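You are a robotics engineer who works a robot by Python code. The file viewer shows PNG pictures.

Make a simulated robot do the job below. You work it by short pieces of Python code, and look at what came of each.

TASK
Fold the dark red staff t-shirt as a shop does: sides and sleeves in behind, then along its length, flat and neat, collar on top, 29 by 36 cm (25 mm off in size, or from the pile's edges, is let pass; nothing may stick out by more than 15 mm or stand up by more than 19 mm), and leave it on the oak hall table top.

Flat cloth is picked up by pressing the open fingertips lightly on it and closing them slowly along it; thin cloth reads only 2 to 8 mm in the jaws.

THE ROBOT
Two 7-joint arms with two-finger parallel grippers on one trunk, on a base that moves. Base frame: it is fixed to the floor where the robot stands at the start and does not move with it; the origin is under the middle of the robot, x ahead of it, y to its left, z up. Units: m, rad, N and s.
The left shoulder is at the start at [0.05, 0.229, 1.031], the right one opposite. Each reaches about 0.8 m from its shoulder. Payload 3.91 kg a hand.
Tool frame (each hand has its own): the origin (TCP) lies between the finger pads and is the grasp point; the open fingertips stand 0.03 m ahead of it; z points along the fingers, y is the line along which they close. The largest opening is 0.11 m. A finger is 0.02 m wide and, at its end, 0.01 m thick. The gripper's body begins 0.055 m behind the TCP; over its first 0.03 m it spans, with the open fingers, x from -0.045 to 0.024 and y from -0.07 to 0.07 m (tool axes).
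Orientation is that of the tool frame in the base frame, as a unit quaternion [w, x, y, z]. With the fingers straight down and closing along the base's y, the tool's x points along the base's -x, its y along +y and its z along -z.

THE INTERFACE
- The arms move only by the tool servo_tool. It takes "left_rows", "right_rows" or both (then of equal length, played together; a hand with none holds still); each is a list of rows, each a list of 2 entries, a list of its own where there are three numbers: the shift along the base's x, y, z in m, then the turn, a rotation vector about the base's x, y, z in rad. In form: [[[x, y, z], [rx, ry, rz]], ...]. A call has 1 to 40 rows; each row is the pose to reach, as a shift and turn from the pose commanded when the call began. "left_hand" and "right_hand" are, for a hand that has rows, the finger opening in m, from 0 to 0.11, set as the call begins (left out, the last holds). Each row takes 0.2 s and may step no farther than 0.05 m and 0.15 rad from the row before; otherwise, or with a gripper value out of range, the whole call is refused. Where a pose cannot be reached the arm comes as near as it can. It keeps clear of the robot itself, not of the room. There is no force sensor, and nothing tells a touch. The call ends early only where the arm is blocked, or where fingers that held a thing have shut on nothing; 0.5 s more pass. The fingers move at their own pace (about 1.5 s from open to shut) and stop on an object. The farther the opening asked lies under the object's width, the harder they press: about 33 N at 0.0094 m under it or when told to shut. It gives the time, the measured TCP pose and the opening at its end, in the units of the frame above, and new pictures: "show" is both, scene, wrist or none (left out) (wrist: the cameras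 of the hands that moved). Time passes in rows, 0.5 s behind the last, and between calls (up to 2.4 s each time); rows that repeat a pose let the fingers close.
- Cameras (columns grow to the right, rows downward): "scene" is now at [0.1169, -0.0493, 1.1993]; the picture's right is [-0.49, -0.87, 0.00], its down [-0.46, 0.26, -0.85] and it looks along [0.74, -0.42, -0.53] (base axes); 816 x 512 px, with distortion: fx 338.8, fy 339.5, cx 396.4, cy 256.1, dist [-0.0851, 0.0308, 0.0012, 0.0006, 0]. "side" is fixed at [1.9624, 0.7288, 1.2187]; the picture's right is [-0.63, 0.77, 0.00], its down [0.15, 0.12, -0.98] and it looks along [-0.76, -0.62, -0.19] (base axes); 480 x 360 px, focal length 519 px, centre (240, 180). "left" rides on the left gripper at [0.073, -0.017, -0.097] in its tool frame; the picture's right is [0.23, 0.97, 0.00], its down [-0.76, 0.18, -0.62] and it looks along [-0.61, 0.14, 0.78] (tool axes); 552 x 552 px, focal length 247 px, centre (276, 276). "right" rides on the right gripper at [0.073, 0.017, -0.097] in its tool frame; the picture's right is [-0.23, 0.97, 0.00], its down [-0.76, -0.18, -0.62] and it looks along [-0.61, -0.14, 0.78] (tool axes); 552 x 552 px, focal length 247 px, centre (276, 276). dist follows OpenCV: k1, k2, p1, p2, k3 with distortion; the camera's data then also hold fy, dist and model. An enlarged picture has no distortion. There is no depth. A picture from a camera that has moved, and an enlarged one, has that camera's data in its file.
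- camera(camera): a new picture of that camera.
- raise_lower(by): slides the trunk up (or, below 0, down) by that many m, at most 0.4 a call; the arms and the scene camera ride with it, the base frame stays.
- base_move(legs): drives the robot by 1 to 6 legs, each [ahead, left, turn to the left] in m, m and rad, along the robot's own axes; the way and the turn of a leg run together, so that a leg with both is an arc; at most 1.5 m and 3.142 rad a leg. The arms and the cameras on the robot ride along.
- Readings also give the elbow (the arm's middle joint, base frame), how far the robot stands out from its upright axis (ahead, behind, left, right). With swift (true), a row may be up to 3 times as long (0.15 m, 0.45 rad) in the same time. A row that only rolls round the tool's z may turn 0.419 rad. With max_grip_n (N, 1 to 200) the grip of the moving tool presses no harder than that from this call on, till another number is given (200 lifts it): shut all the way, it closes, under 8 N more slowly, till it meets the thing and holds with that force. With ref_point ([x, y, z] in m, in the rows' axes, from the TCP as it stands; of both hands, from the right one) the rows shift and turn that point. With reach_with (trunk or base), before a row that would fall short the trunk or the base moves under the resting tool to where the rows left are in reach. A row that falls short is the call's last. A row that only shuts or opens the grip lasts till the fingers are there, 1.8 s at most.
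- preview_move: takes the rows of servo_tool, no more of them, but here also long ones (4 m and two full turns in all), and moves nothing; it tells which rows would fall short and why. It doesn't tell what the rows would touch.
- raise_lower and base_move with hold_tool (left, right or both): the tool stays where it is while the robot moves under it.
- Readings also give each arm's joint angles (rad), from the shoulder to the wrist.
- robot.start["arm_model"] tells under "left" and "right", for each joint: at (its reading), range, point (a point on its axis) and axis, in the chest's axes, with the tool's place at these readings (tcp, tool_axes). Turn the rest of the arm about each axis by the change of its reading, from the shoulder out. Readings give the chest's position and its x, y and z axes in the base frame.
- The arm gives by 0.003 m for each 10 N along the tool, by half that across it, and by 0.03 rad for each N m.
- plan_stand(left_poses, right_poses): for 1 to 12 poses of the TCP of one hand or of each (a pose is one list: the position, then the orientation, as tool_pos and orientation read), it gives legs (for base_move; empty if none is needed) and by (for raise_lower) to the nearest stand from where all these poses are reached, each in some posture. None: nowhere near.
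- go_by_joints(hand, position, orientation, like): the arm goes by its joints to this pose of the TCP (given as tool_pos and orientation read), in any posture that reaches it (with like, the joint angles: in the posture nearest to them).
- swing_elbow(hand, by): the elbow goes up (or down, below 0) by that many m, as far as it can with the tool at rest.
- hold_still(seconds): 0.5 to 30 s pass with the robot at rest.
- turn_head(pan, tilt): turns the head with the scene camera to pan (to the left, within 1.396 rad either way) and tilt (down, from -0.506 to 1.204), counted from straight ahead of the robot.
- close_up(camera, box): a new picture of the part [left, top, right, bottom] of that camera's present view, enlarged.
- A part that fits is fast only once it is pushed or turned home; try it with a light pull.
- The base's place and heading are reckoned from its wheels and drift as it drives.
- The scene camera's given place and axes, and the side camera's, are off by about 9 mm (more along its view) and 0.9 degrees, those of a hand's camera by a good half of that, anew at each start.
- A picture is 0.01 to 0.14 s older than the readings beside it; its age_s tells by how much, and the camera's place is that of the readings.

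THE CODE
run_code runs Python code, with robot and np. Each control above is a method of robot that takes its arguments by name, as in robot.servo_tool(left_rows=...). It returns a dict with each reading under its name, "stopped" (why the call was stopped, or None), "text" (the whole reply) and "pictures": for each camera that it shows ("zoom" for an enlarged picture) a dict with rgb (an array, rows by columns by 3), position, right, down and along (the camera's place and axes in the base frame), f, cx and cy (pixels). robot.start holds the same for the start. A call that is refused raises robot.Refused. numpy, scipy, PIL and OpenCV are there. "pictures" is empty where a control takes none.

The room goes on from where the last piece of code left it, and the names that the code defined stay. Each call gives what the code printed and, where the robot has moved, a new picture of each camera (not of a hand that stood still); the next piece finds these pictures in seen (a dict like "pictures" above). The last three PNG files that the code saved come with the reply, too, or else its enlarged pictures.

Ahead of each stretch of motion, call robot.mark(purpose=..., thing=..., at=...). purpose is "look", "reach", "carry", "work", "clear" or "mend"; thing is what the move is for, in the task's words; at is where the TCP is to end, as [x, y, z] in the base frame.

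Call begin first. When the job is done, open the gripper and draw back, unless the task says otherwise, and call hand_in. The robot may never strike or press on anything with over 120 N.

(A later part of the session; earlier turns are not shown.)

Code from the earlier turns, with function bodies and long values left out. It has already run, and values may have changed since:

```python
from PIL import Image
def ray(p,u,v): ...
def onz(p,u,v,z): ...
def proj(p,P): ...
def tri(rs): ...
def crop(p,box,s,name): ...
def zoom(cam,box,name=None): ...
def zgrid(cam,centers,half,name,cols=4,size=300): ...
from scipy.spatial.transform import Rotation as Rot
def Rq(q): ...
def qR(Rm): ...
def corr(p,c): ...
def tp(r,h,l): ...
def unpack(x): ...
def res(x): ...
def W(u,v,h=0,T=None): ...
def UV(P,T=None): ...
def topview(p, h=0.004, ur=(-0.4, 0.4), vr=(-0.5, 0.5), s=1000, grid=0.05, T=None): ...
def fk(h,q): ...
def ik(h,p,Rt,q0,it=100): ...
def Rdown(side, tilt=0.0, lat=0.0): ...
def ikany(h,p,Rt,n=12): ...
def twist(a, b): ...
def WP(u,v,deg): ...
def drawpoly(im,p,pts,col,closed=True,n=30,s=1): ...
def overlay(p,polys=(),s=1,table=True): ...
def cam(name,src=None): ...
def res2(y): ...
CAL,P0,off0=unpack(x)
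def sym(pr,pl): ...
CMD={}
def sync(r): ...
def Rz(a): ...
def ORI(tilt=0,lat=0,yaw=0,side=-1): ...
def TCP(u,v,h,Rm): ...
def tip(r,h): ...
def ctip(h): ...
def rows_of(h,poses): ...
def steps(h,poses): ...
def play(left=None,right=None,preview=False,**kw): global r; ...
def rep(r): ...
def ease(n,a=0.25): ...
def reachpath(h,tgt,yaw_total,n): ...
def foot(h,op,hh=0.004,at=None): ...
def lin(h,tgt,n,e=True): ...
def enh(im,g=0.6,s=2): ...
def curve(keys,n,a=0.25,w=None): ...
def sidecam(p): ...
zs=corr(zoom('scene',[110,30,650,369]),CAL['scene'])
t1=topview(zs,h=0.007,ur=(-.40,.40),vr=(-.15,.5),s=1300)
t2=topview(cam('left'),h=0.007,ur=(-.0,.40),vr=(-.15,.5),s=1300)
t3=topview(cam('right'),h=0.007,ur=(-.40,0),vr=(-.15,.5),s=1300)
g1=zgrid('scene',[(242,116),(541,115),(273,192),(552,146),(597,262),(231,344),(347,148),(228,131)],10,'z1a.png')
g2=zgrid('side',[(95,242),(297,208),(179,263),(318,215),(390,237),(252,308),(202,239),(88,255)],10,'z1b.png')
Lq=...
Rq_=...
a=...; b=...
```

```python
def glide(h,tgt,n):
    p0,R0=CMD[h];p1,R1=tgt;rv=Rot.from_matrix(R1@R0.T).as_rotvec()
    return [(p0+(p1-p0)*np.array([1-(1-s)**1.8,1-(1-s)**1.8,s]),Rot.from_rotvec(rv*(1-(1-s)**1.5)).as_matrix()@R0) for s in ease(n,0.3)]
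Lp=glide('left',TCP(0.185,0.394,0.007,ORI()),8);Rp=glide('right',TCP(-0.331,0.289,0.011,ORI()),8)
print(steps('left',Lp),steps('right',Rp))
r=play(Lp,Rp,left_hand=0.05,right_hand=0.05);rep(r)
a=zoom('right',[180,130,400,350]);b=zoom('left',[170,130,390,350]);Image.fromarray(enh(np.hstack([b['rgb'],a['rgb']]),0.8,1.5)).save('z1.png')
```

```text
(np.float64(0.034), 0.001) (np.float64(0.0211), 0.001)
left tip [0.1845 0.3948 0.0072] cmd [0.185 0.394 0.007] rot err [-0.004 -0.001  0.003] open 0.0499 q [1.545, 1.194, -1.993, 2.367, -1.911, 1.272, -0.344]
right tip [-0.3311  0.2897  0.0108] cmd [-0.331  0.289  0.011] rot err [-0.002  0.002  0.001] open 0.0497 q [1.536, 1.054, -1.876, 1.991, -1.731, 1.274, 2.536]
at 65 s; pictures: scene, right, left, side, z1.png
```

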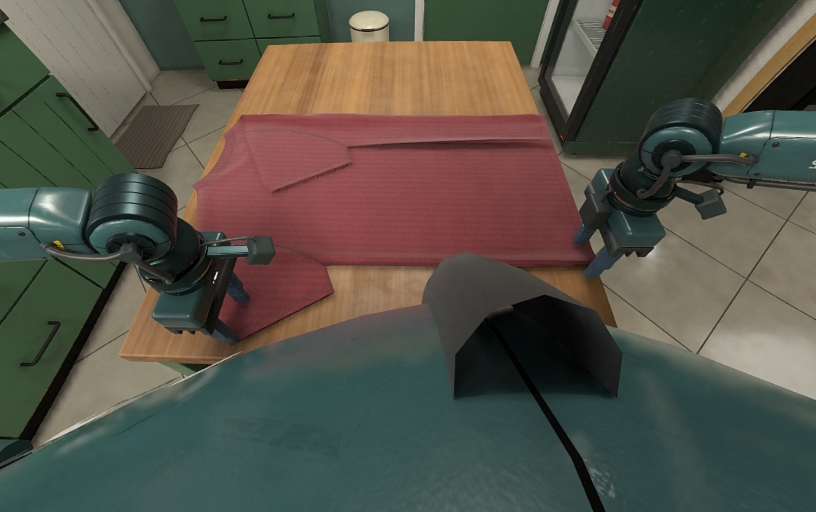

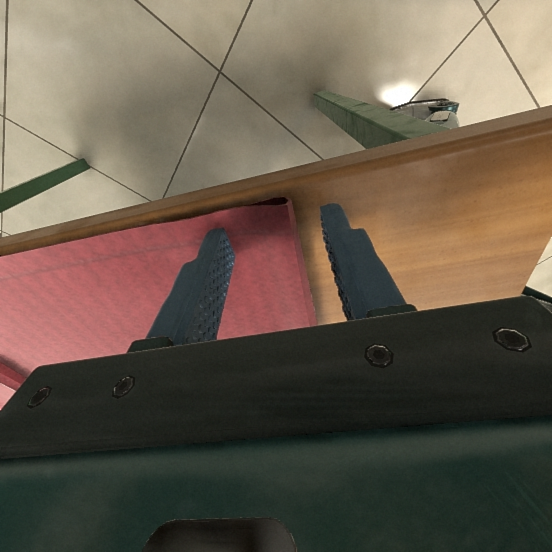

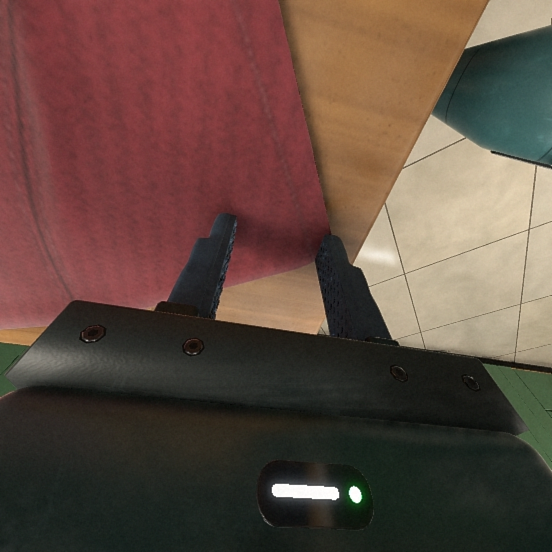

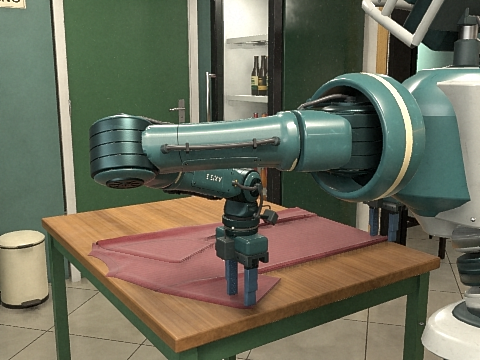

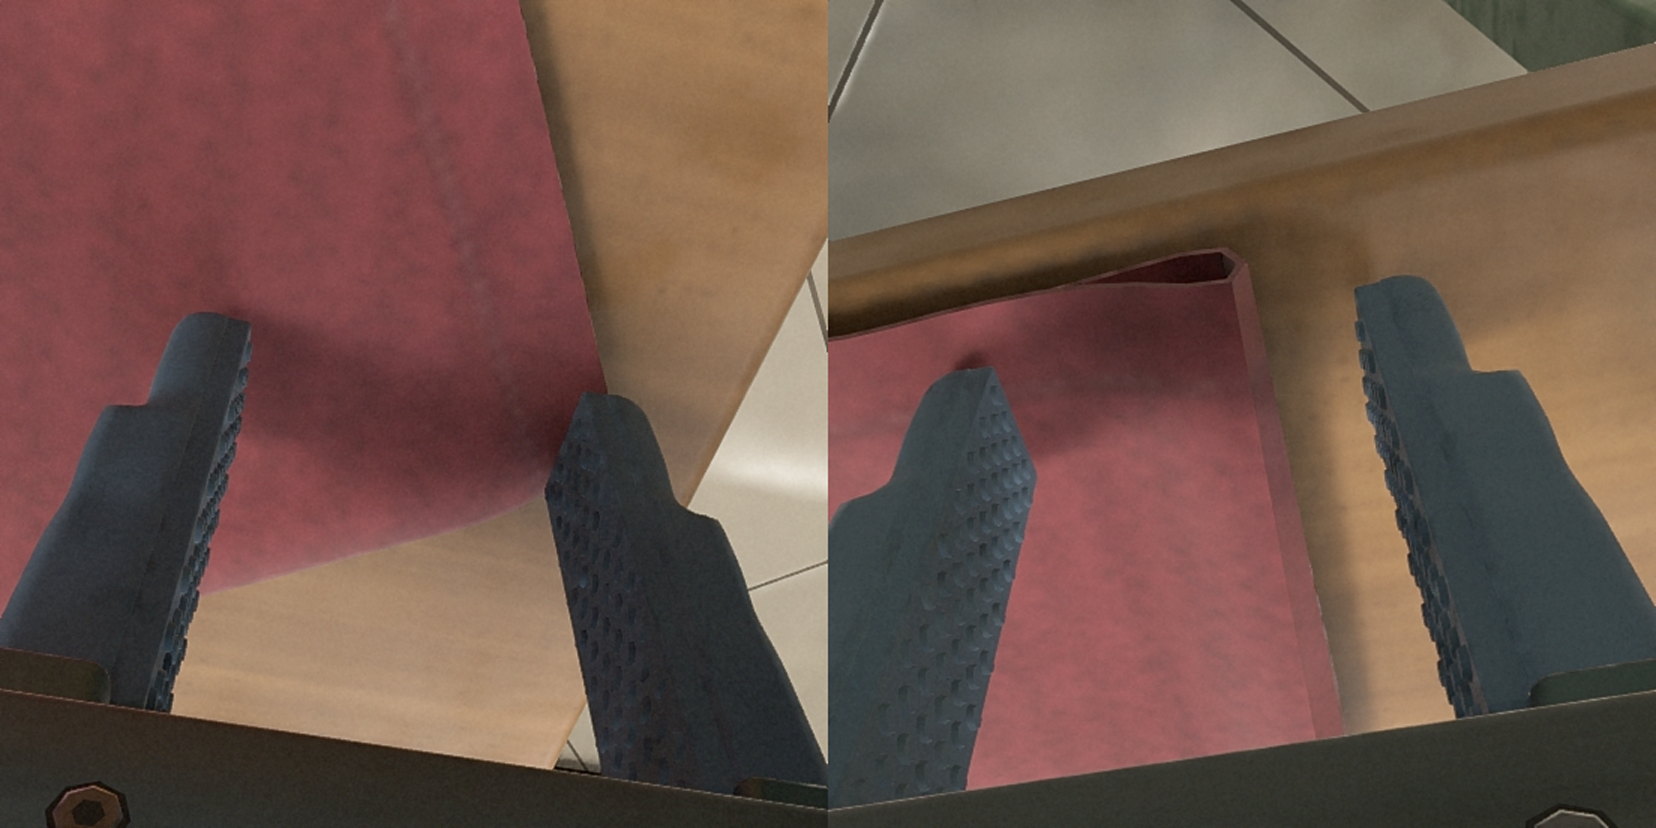

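```python
hl,hr=0.001,0.005
r=play(lin('left',TCP(0.185,0.393,hl,ORI()),1),lin('right',TCP(-0.331,0.289,hr,ORI()),1));rep(r)
dl=tip(r,'left')[2]-hl;dr=tip(r,'right')[2]-hr
if dl<0.0009 or dr<0.0007:
    if dl<0.0009: hl-=0.002
    if dr<0.0007: hr-=0.002
    r=play(lin('left',TCP(0.185,0.393,hl,ORI()),1),lin('right',TCP(-0.331,0.289,hr,ORI()),1));rep(r)
    dl=tip(r,'left')[2]-hl;dr=tip(r,'right')[2]-hr
print(hl,hr,dl,dr)
if dl>0.0007 and dr>0.0007:
    hl=hl+dl-0.0016;hr=hr+dr-0.0016
    S=[0.25,0.5,0.75,1,1,1]
    r=play([TCP(0.185,0.393-0.022*s,hl,ORI()) for s in S],[TCP(-0.331,0.289-0.022*s,hr,ORI()) for s in S],left_hand=0,right_hand=0,max_grip_n=7);rep(r)
a=zoom('right',[180,130,400,350]);b=zoom('left',[170,130,390,350]);Image.fromarray(enh(np.hstack([b['rgb'],a['rgb']]),0.8,1.5)).save('z1.png')
```

```text
left tip [0.1846 0.394  0.0029] cmd [0.185 0.393 0.001] rot err [-0.004  0.001  0.001] open 0.0499 q [1.532, 1.189, -1.995, 2.356, -1.922, 1.264, -0.346]
right tip [-0.3308  0.2898  0.0053] cmd [-0.331  0.289  0.005] rot err [-0.004  0.001  0.001] open 0.0497 q [1.524, 1.051, -1.88, 1.984, -1.742, 1.26, 2.538]
left tip [0.1846 0.3941 0.0028] cmd [0.185 0.393 0.001] rot err [-0.004  0.001  0.001] open 0.0499 q [1.532, 1.187, -1.995, 2.356, -1.922, 1.264, -0.346]
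right tip [-0.3311  0.2897  0.0046] cmd [-0.331  0.289  0.003] rot err [-0.006  0.003  0.001] open 0.0497 q [1.522, 1.051, -1.88, 1.984, -1.747, 1.258, 2.539]
0.001 0.003 0.0018283507331253732 0.0016287108253090236
left tip [0.1844 0.3713 0.0028] cmd [0.185  0.371  0.0012] rot err [0.002 0.002 0.001] open 0.0254 q [1.534, 1.15, -1.969, 2.276, -1.868, 1.253, -0.396]
right tip [-0.3307  0.2669  0.0048] cmd [-0.331  0.267  0.003] rot err [-0.006  0.003 -0.001] open 0.0252 q [1.517, 1.004, -1.861, 1.895, -1.714, 1.26, 2.492]
at 68 s; pictures: scene, right, left, side, z1.png
```

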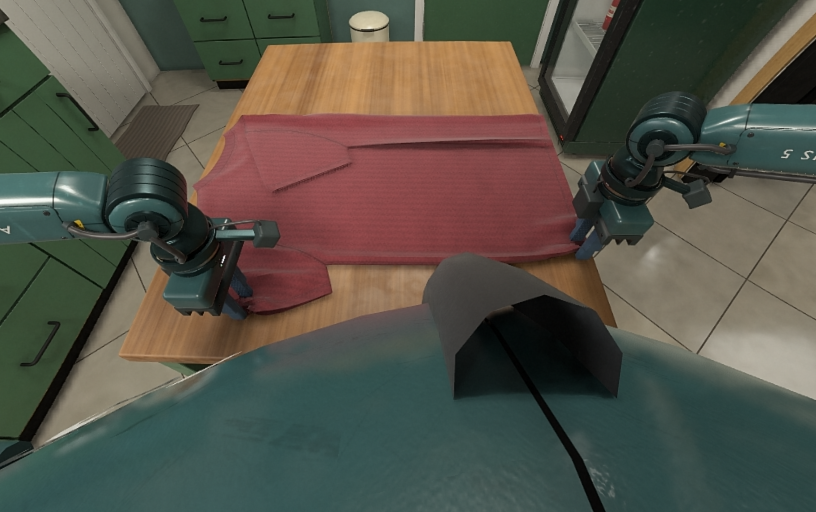

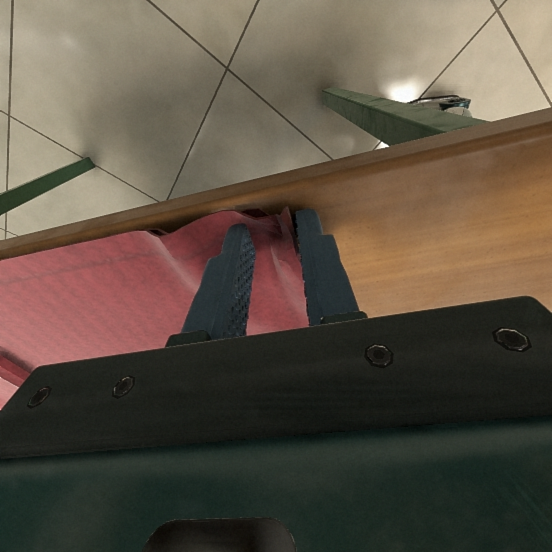

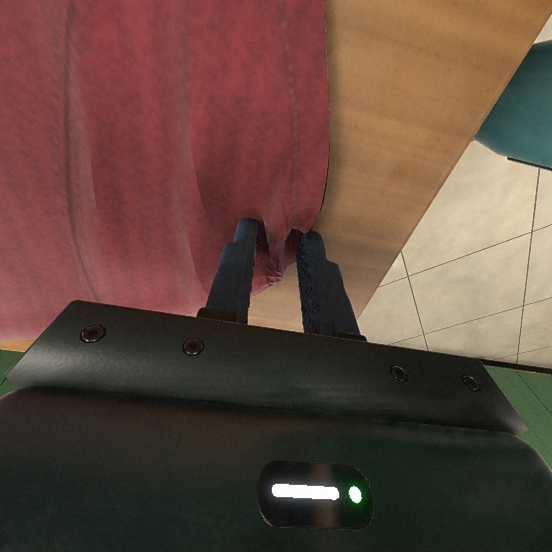

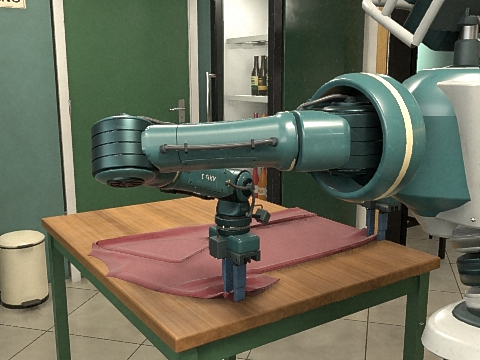

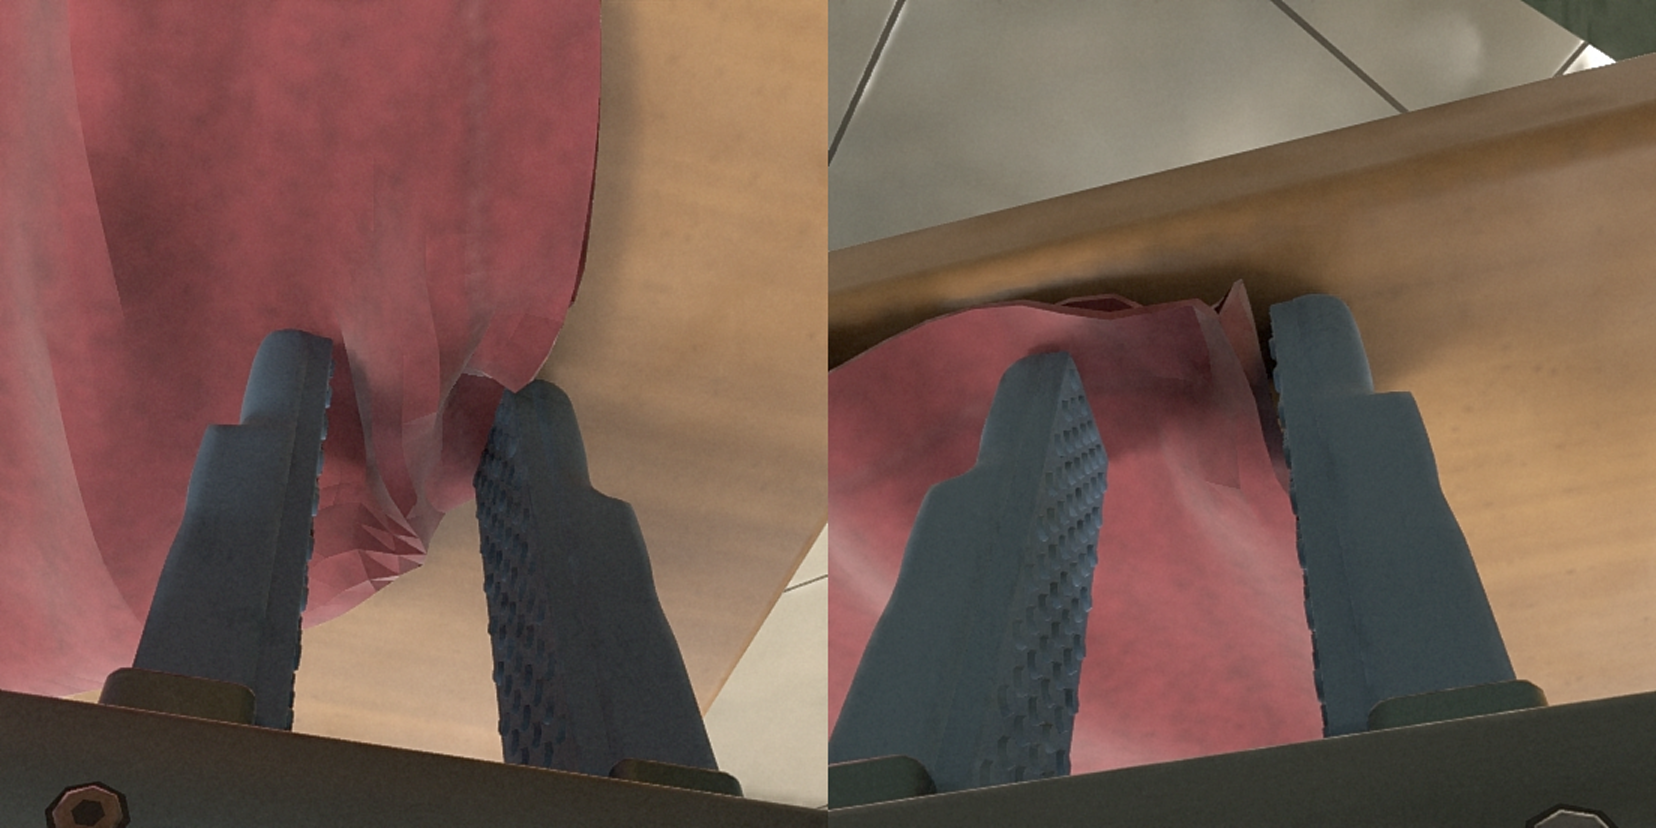

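```python
r=play([CMD['left']],[CMD['right']],left_hand=0,right_hand=0,max_grip_n=7);rep(r)
if max(r['left_opening'],r['right_opening'])>0.011:
    r=play([CMD['left']],[CMD['right']],left_hand=0,right_hand=0,max_grip_n=7);rep(r)
a=zoom('right',[190,150,350,310]);b=zoom('left',[190,160,350,320]);Image.fromarray(enh(np.hstack([b['rgb'],a['rgb']]),0.8,1.5)).save('z1.png')
```

```text
left tip [0.1843 0.3717 0.0029] cmd [0.185  0.371  0.0012] rot err [-0.001  0.006  0.003] open 0.0036 q [1.532, 1.154, -1.967, 2.279, -1.874, 1.251, -0.394]
right tip [-0.3305  0.2672  0.0048] cmd [-0.331  0.267  0.003] rot err [-0.01  -0.001  0.001] open 0.0036 q [1.513, 1.007, -1.859, 1.899, -1.717, 1.257, 2.492]
at 69 s; pictures: scene, right, left, side, z1.png
```

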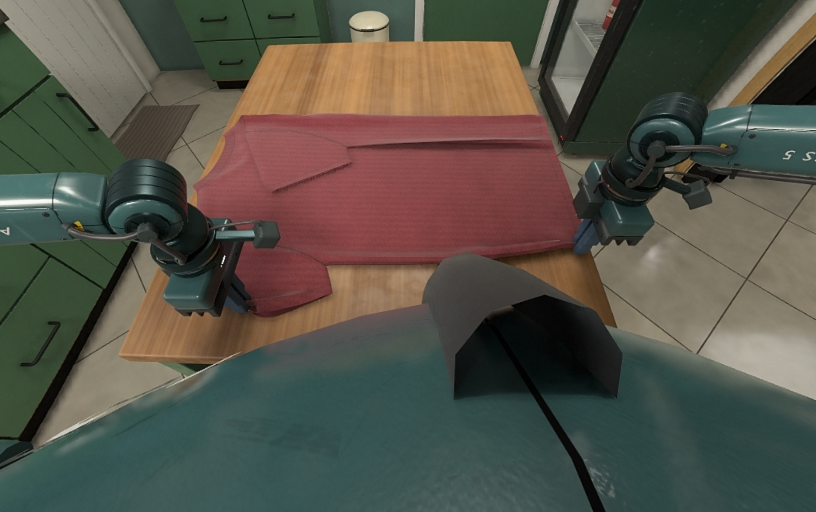

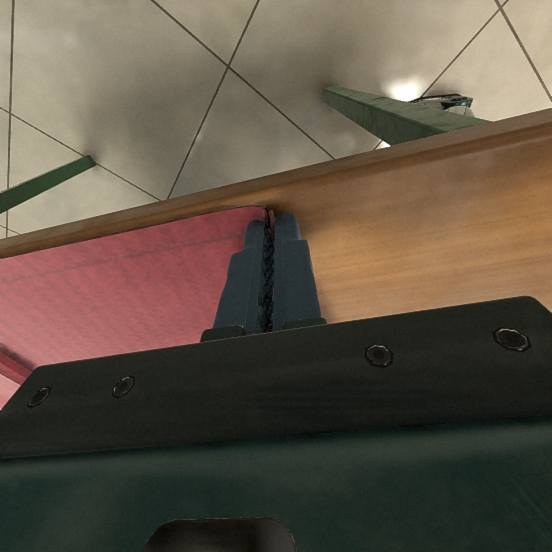

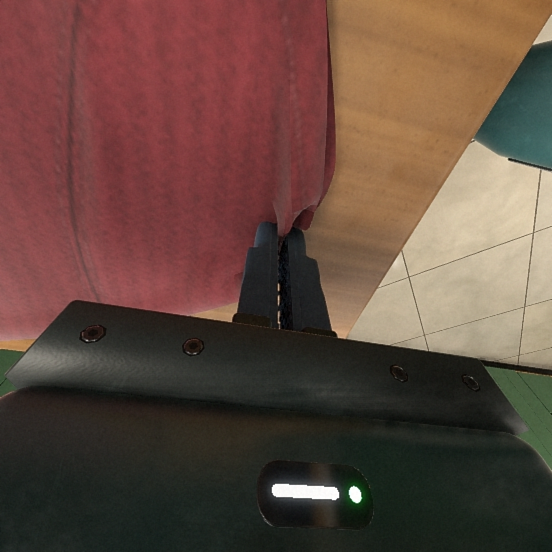

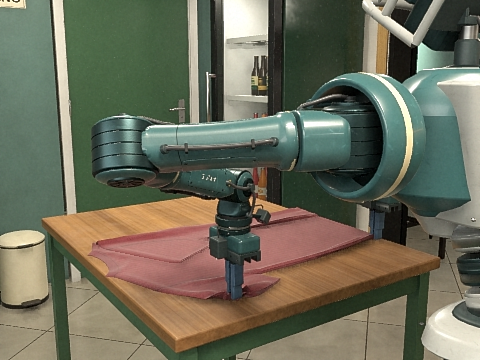

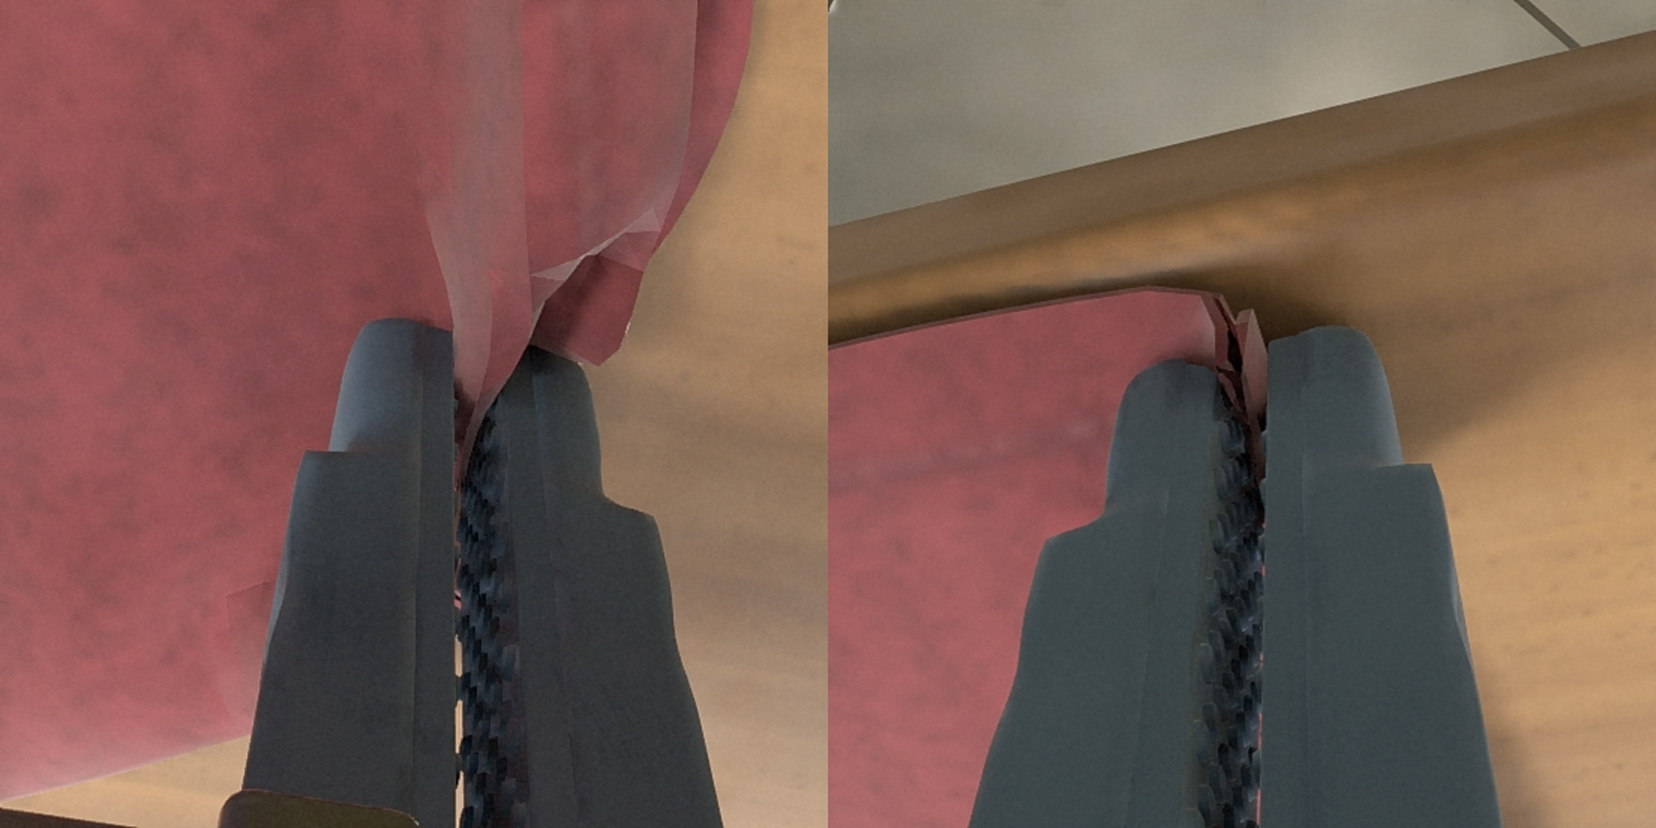

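```python
ph=np.pi*ease(17,0.2);Lp=[];Rp=[]
for a in ph:
    s=(1-np.cos(a))/2
    Lp.append(TCP(0.185,0.371+(0.056-0.371)*s,0.003+0.017*s+0.135*np.sin(a),ORI(-0.25*np.sin(a)**2*s**0.5)))
    Rp.append(TCP(-0.331,0.267+(0.160-0.267)*s,0.005+0.021*s+0.045*np.sin(a),ORI(-0.40*s)))
print(steps('left',Lp),steps('right',Rp))
q=play(Lp,Rp,preview=True)
if 'every row is in reach' in q['text']:
    robot.mark(purpose='work',thing='dark red staff t-shirt, fold the second side and sleeve in',at=Lp[-1][0].tolist())
    r=play(Lp,Rp,left_hand=0,right_hand=0,max_grip_n=20);rep(r)
    zs=corr(zoom('scene',[110,30,650,369]),CAL['scene'])
    Image.fromarray(topview(zs,h=0.01,ur=(-.40,.40),vr=(-.15,.35),s=1300)).save('z1.png')
    a=zoom('side',[70,190,240,317]);b=zoom('side',[230,180,400,307]);Image.fromarray(enh(np.hstack([a['rgb'],b['rgb']]),0.9,1.8)).save('z2.png')
```

```text
(np.float64(0.0351), 0.046) (np.float64(0.0132), 0.043)
every row is in reach
left tip [0.1852 0.0568 0.02  ] cmd [0.185 0.056 0.02 ] rot err [ 0.002 -0.002 -0.005] open 0.0034 q [1.468, 0.342, -1.752, 0.639, -1.456, 1.367, -1.285]
right tip [-0.3311  0.1604  0.0256] cmd [-0.331  0.16   0.026] rot err [0.001 0.002 0.001] open 0.0036 q [1.477, 0.461, -1.801, 0.82, -1.309, 1.693, 1.92]
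at 73 s; pictures: scene, right, left, side, z1.png, z2.png
```

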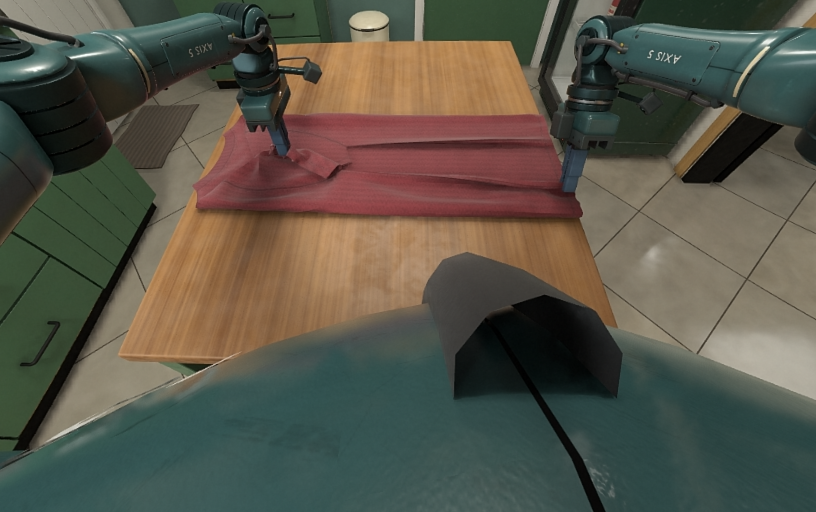

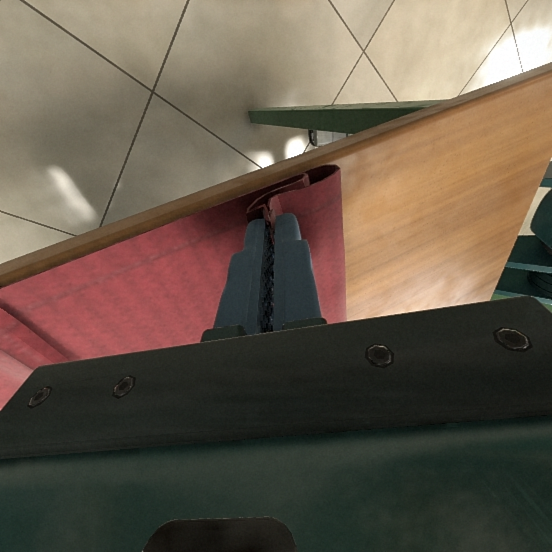

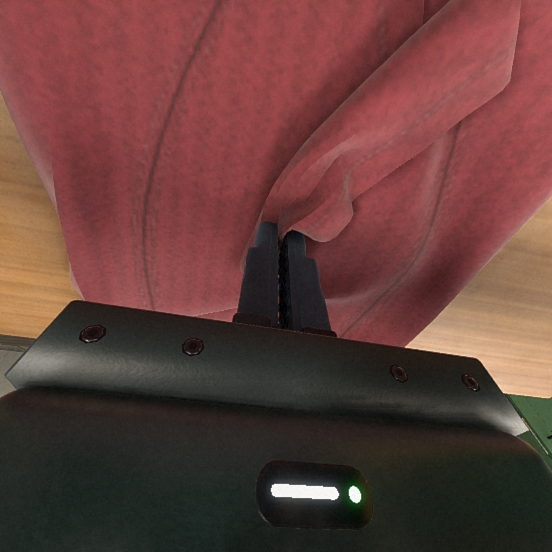

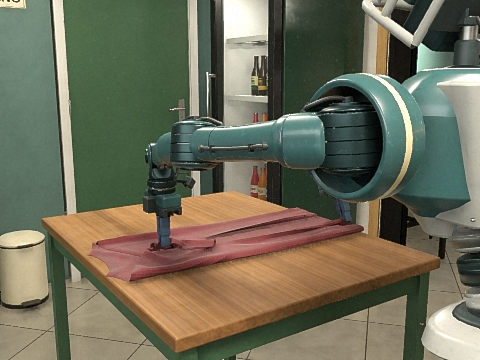

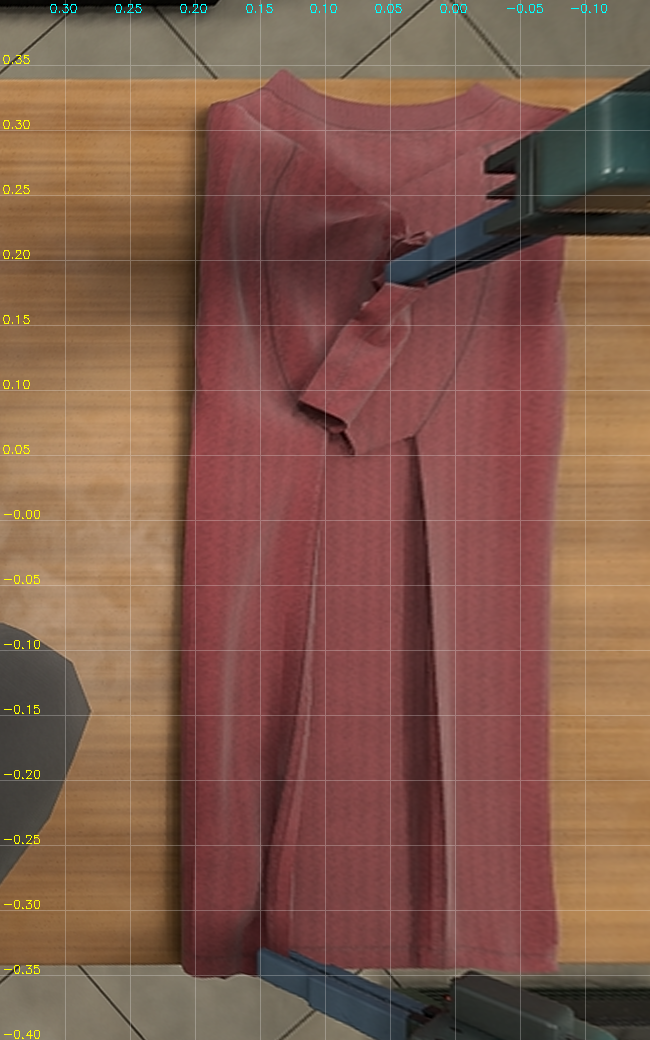

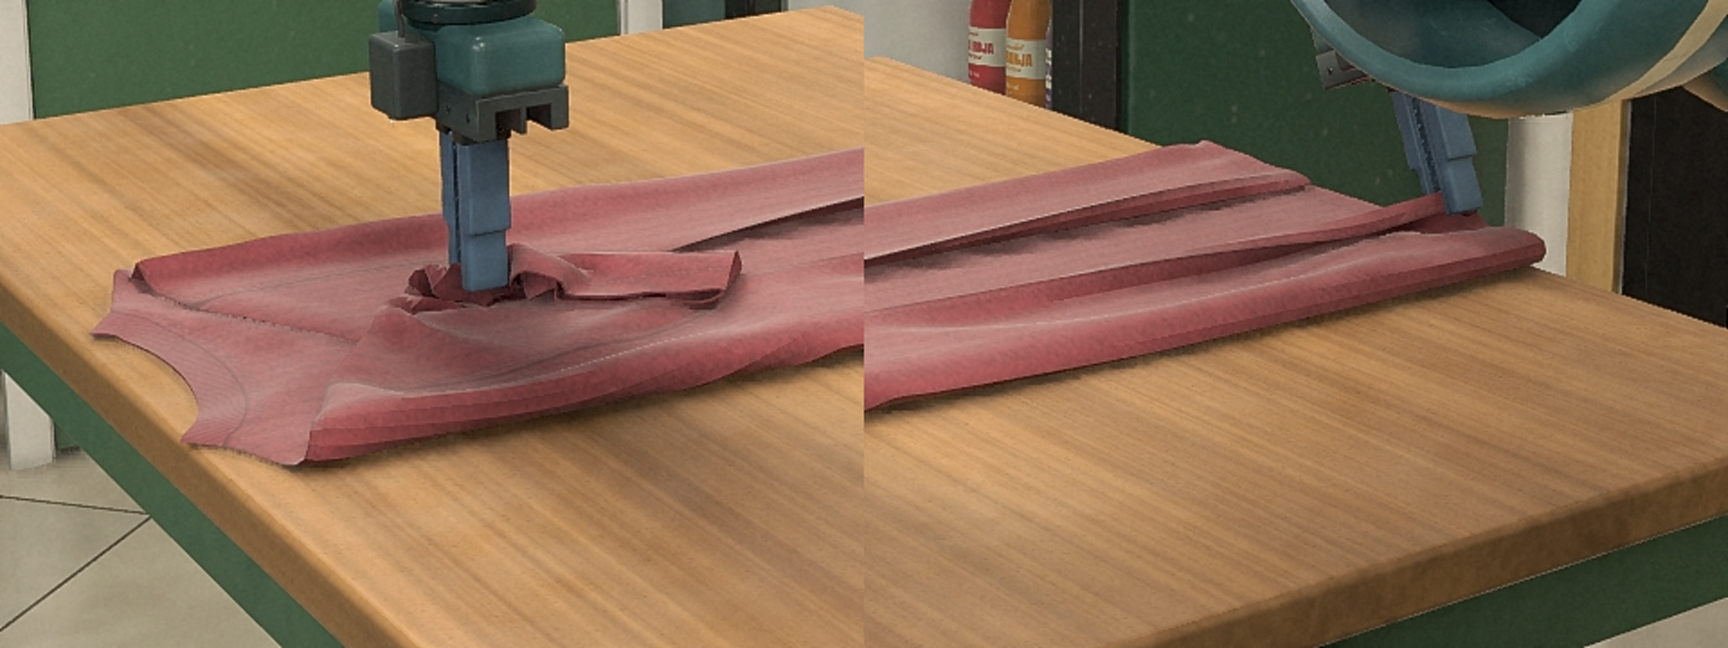

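```python
KL=[(0.066,0.04),(0.085,0.055),(0.092,0.05),(0.084,0.034),(0.077,0.021)]
KR=[(0.159,0.026),(0.157,0.026),(0.155,0.025),(0.154,0.023),(0.153,0.021)]
r=play([TCP(0.187,v,h,ORI(-0.05)) for v,h in KL],[TCP(-0.331,v,h,ORI(-0.4)) for v,h in KR]);rep(r)
zs=corr(zoom('scene',[110,30,650,369]),CAL['scene'])
Image.fromarray(topview(zs,h=0.01,ur=(-.40,.40),vr=(-.15,.35),s=1300)).save('z1.png')
a=zoom('right',[200,130,380,310]);b=zoom('left',[190,120,410,340]);Image.fromarray(enh(np.hstack([b['rgb'],a['rgb']]),0.8,1.5)).save('z2.png')
```

```text
left tip [0.1869 0.078  0.021 ] cmd [0.187 0.077 0.021] rot err [ 0.002 -0.003 -0.004] open 0.0034 q [1.494, 0.398, -1.796, 0.752, -1.415, 1.396, -1.234]
right tip [-0.3307  0.1536  0.0211] cmd [-0.331  0.153  0.021] rot err [0.001 0.    0.001] open 0.0036 q [1.464, 0.422, -1.801, 0.747, -1.311, 1.696, 1.883]
at 76 s; pictures: scene, right, left, side, z1.png, z2.png
```

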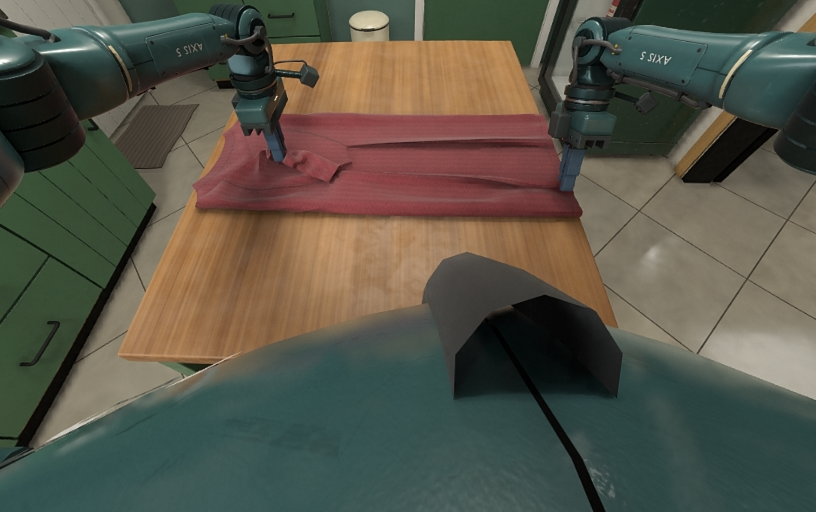

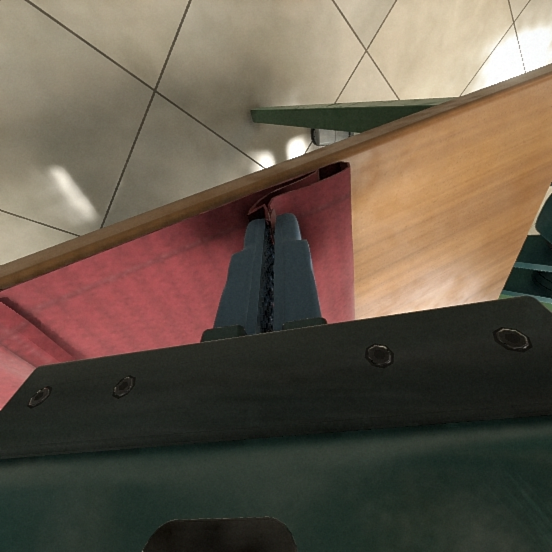

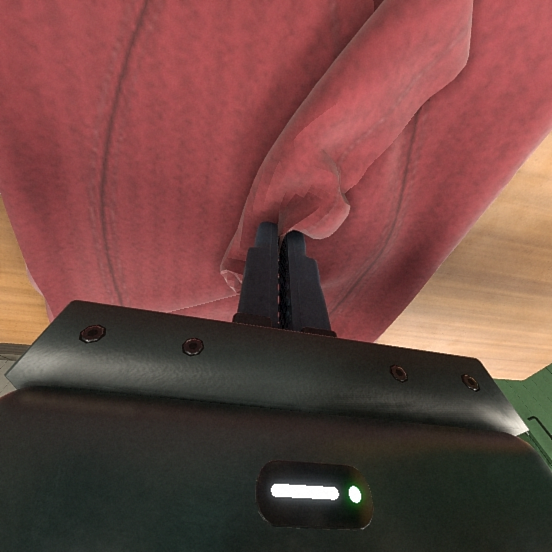

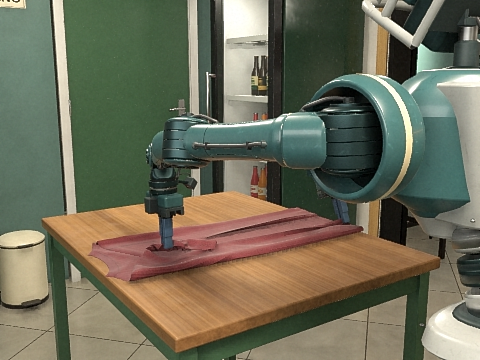

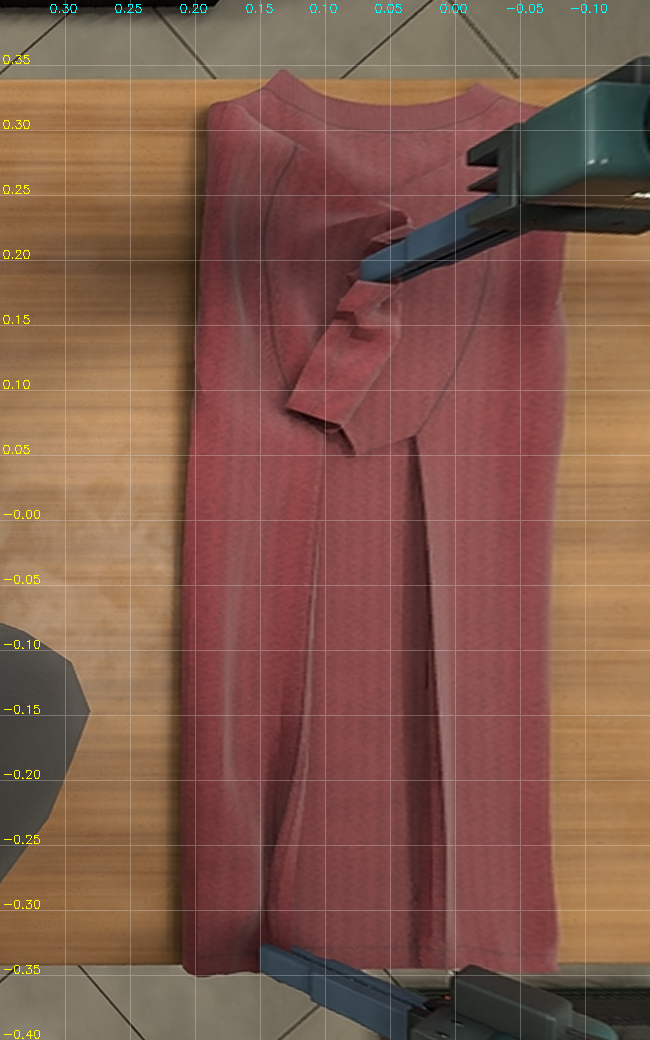

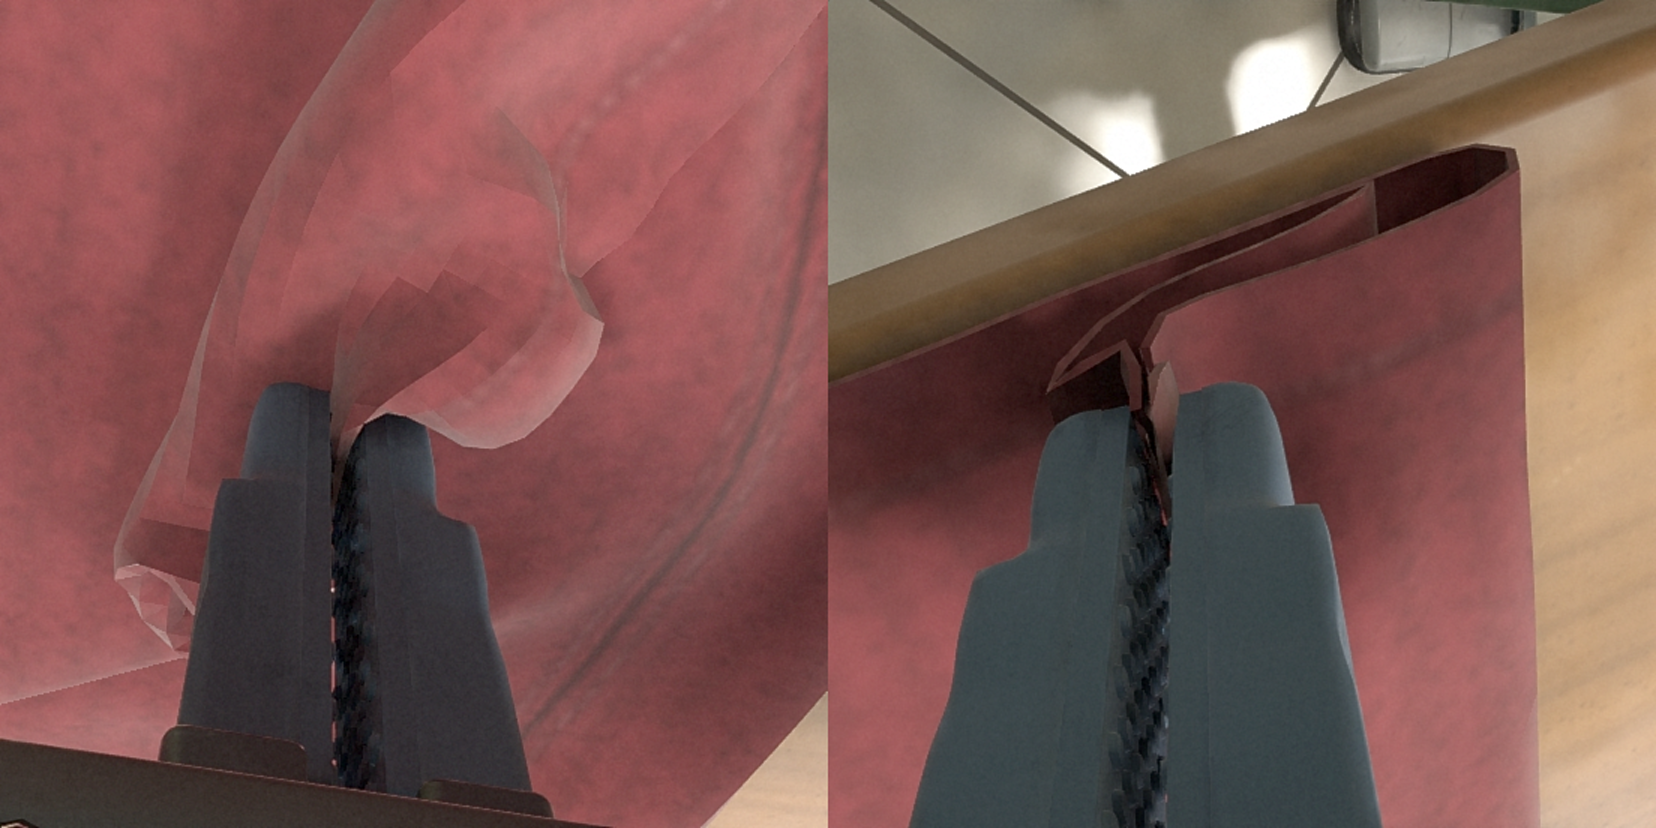

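```python
KL=[(0.068,0.025,0.0),(0.055,0.027,0.06),(0.045,0.027,0.1)]
r=play([TCP(0.186,v,h,ORI(t)) for v,h,t in KL],[TCP(-0.331,0.153-0.002*k,0.021,ORI(-0.4+0.08*k)) for k in(1,2,3)])
KL=[(0.038,0.027,0.13),(0.027,0.027,0.18),(0.014,0.028,0.23),(0.0,0.029,0.28),(-0.014,0.030,0.33),(-0.028,0.032,0.38),(-0.04,0.035,0.42)]
KR=[(0.142,0.021,-0.12),(0.133,0.021,-0.07),(0.123,0.021,-0.03),(0.113,0.021,0.0),(0.104,0.021,0.0),(0.097,0.022,0),(0.092,0.024,0)]
Lp=[TCP(0.186,v,h,ORI(t)) for v,h,t in KL];Rp=[TCP(-0.331,v,h,ORI(t)) for v,h,t in KR]
q=play(Lp,Rp,preview=True)
robot.mark(purpose='clear',thing='dark red staff t-shirt, second side fold',at=Lp[-1][0].tolist())
r=play(Lp,Rp,left_hand=0.05,right_hand=0.05,max_grip_n=20);rep(r)
zs=corr(zoom('scene',[110,30,650,369]),CAL['scene'])
Image.fromarray(topview(zs,h=0.01,ur=(-.40,.40),vr=(-.15,.35),s=1300)).save('z1.png')
a=zoom('side',[70,190,240,317]);b=zoom('side',[230,180,400,307]);Image.fromarray(enh(np.hstack([a['rgb'],b['rgb']]),0.9,1.8)).save('z2.png')
```

```text
every row is in reach
left tip [ 0.1864 -0.0392  0.0348] cmd [ 0.186 -0.04   0.035] rot err [ 0.002 -0.001 -0.004] open 0.0502 q [1.459, 0.3, -1.758, 0.546, -1.553, 0.962, -1.288]
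right tip [-0.3305  0.093   0.0239] cmd [-0.331  0.092  0.024] rot err [ 0.002 -0.002  0.003] open 0.0504 q [1.506, 0.552, -1.775, 1.0, -1.485, 1.34, 2.014]
at 79 s; pictures: scene, right, left, side, z1.png, z2.png
```

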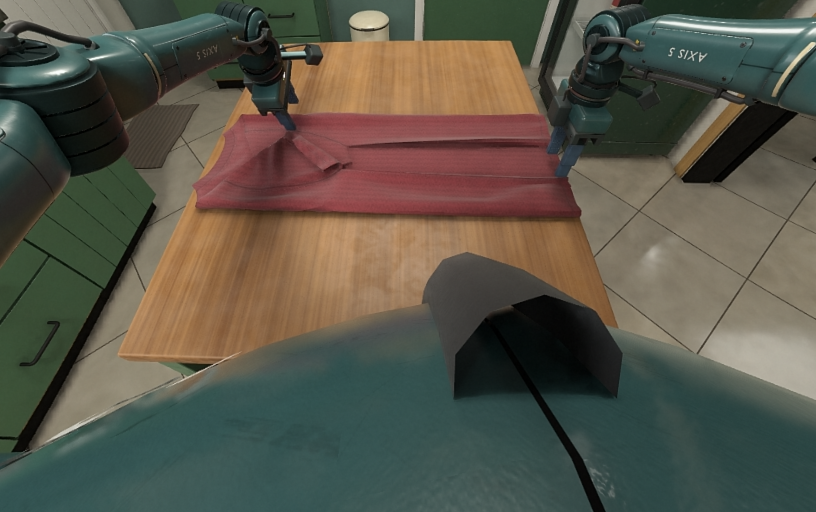

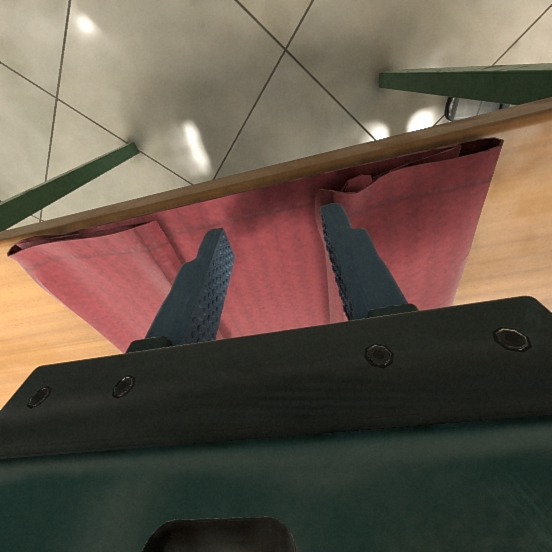

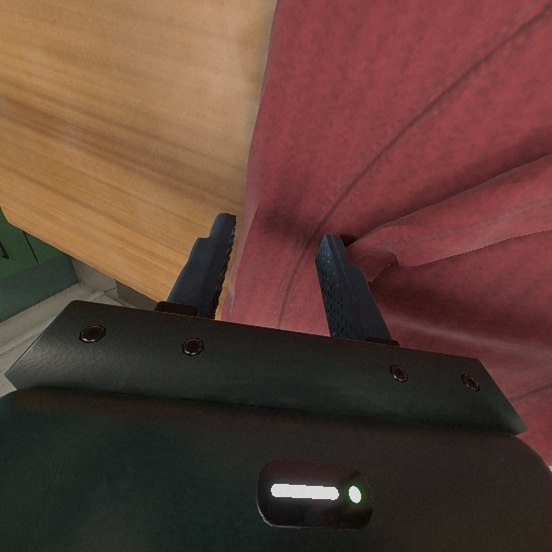

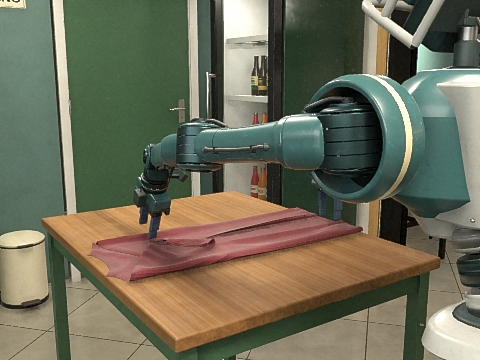

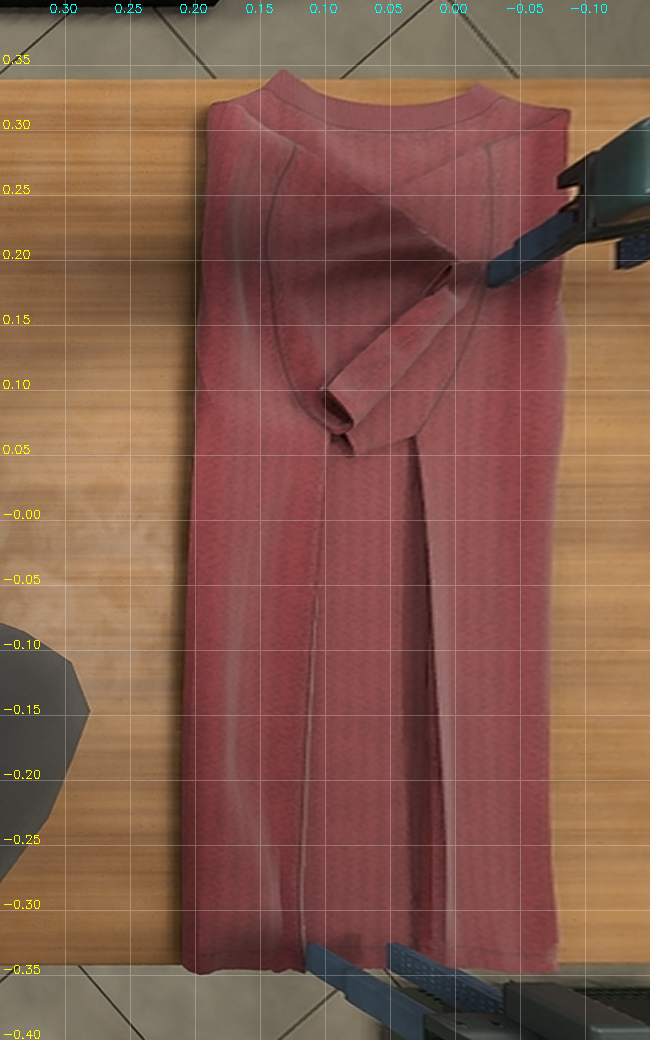

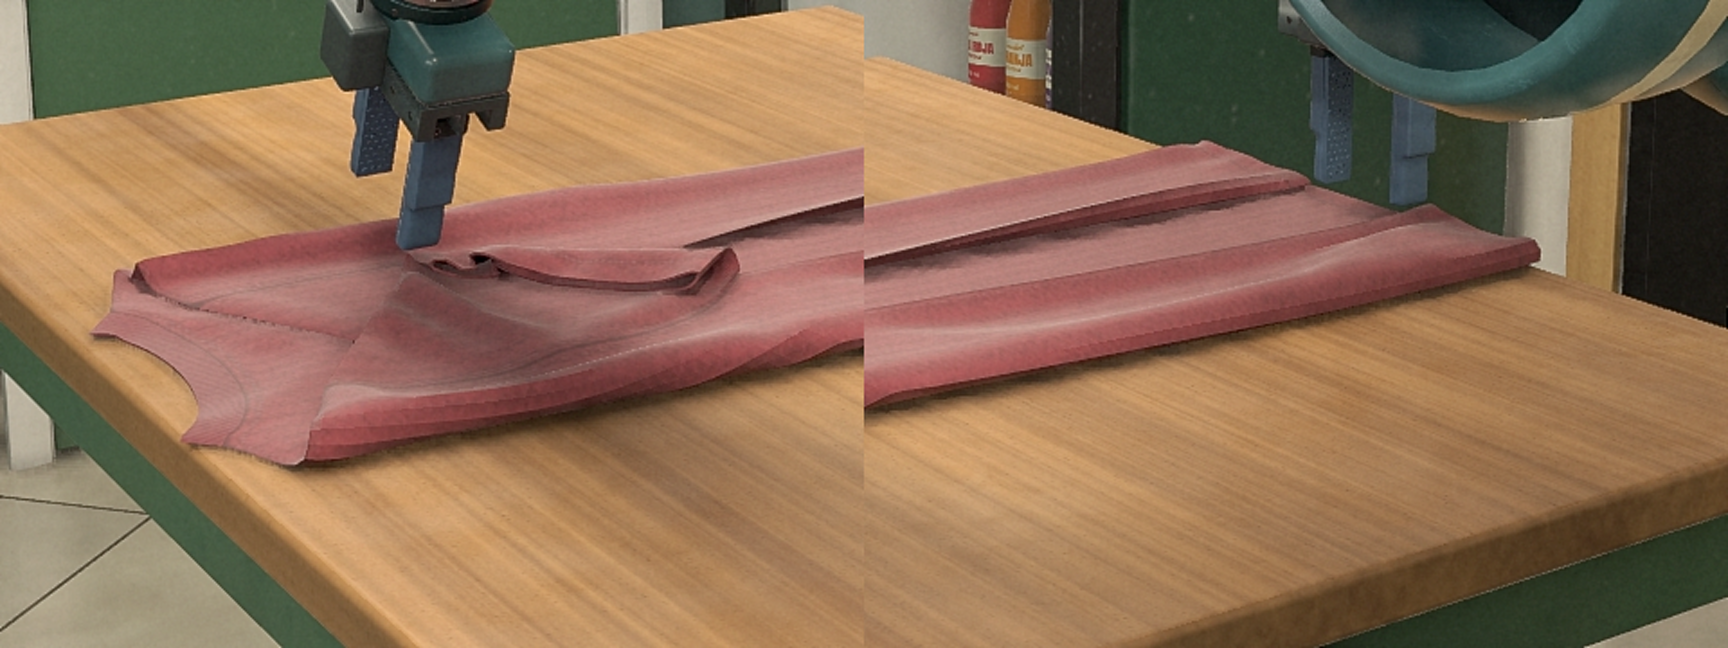

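```python
a=zoom('right',[290,100,520,330]);b=zoom('left',[300,80,550,330]);Image.fromarray(enh(np.hstack([b['rgb'],a['rgb']]),0.8,1.5)).save('z1.png')
za=corr(zoom('scene',[250,110,386,195],'z2.png'),CAL['scene'])
zb=sidecam(zoom('side',[140,215,230,282]));Image.fromarray(enh(zb['rgb'],0.9,2)).save('z3.png')
```

```text
at 79 s; pictures: z1.png, z2.png, z3.png
```

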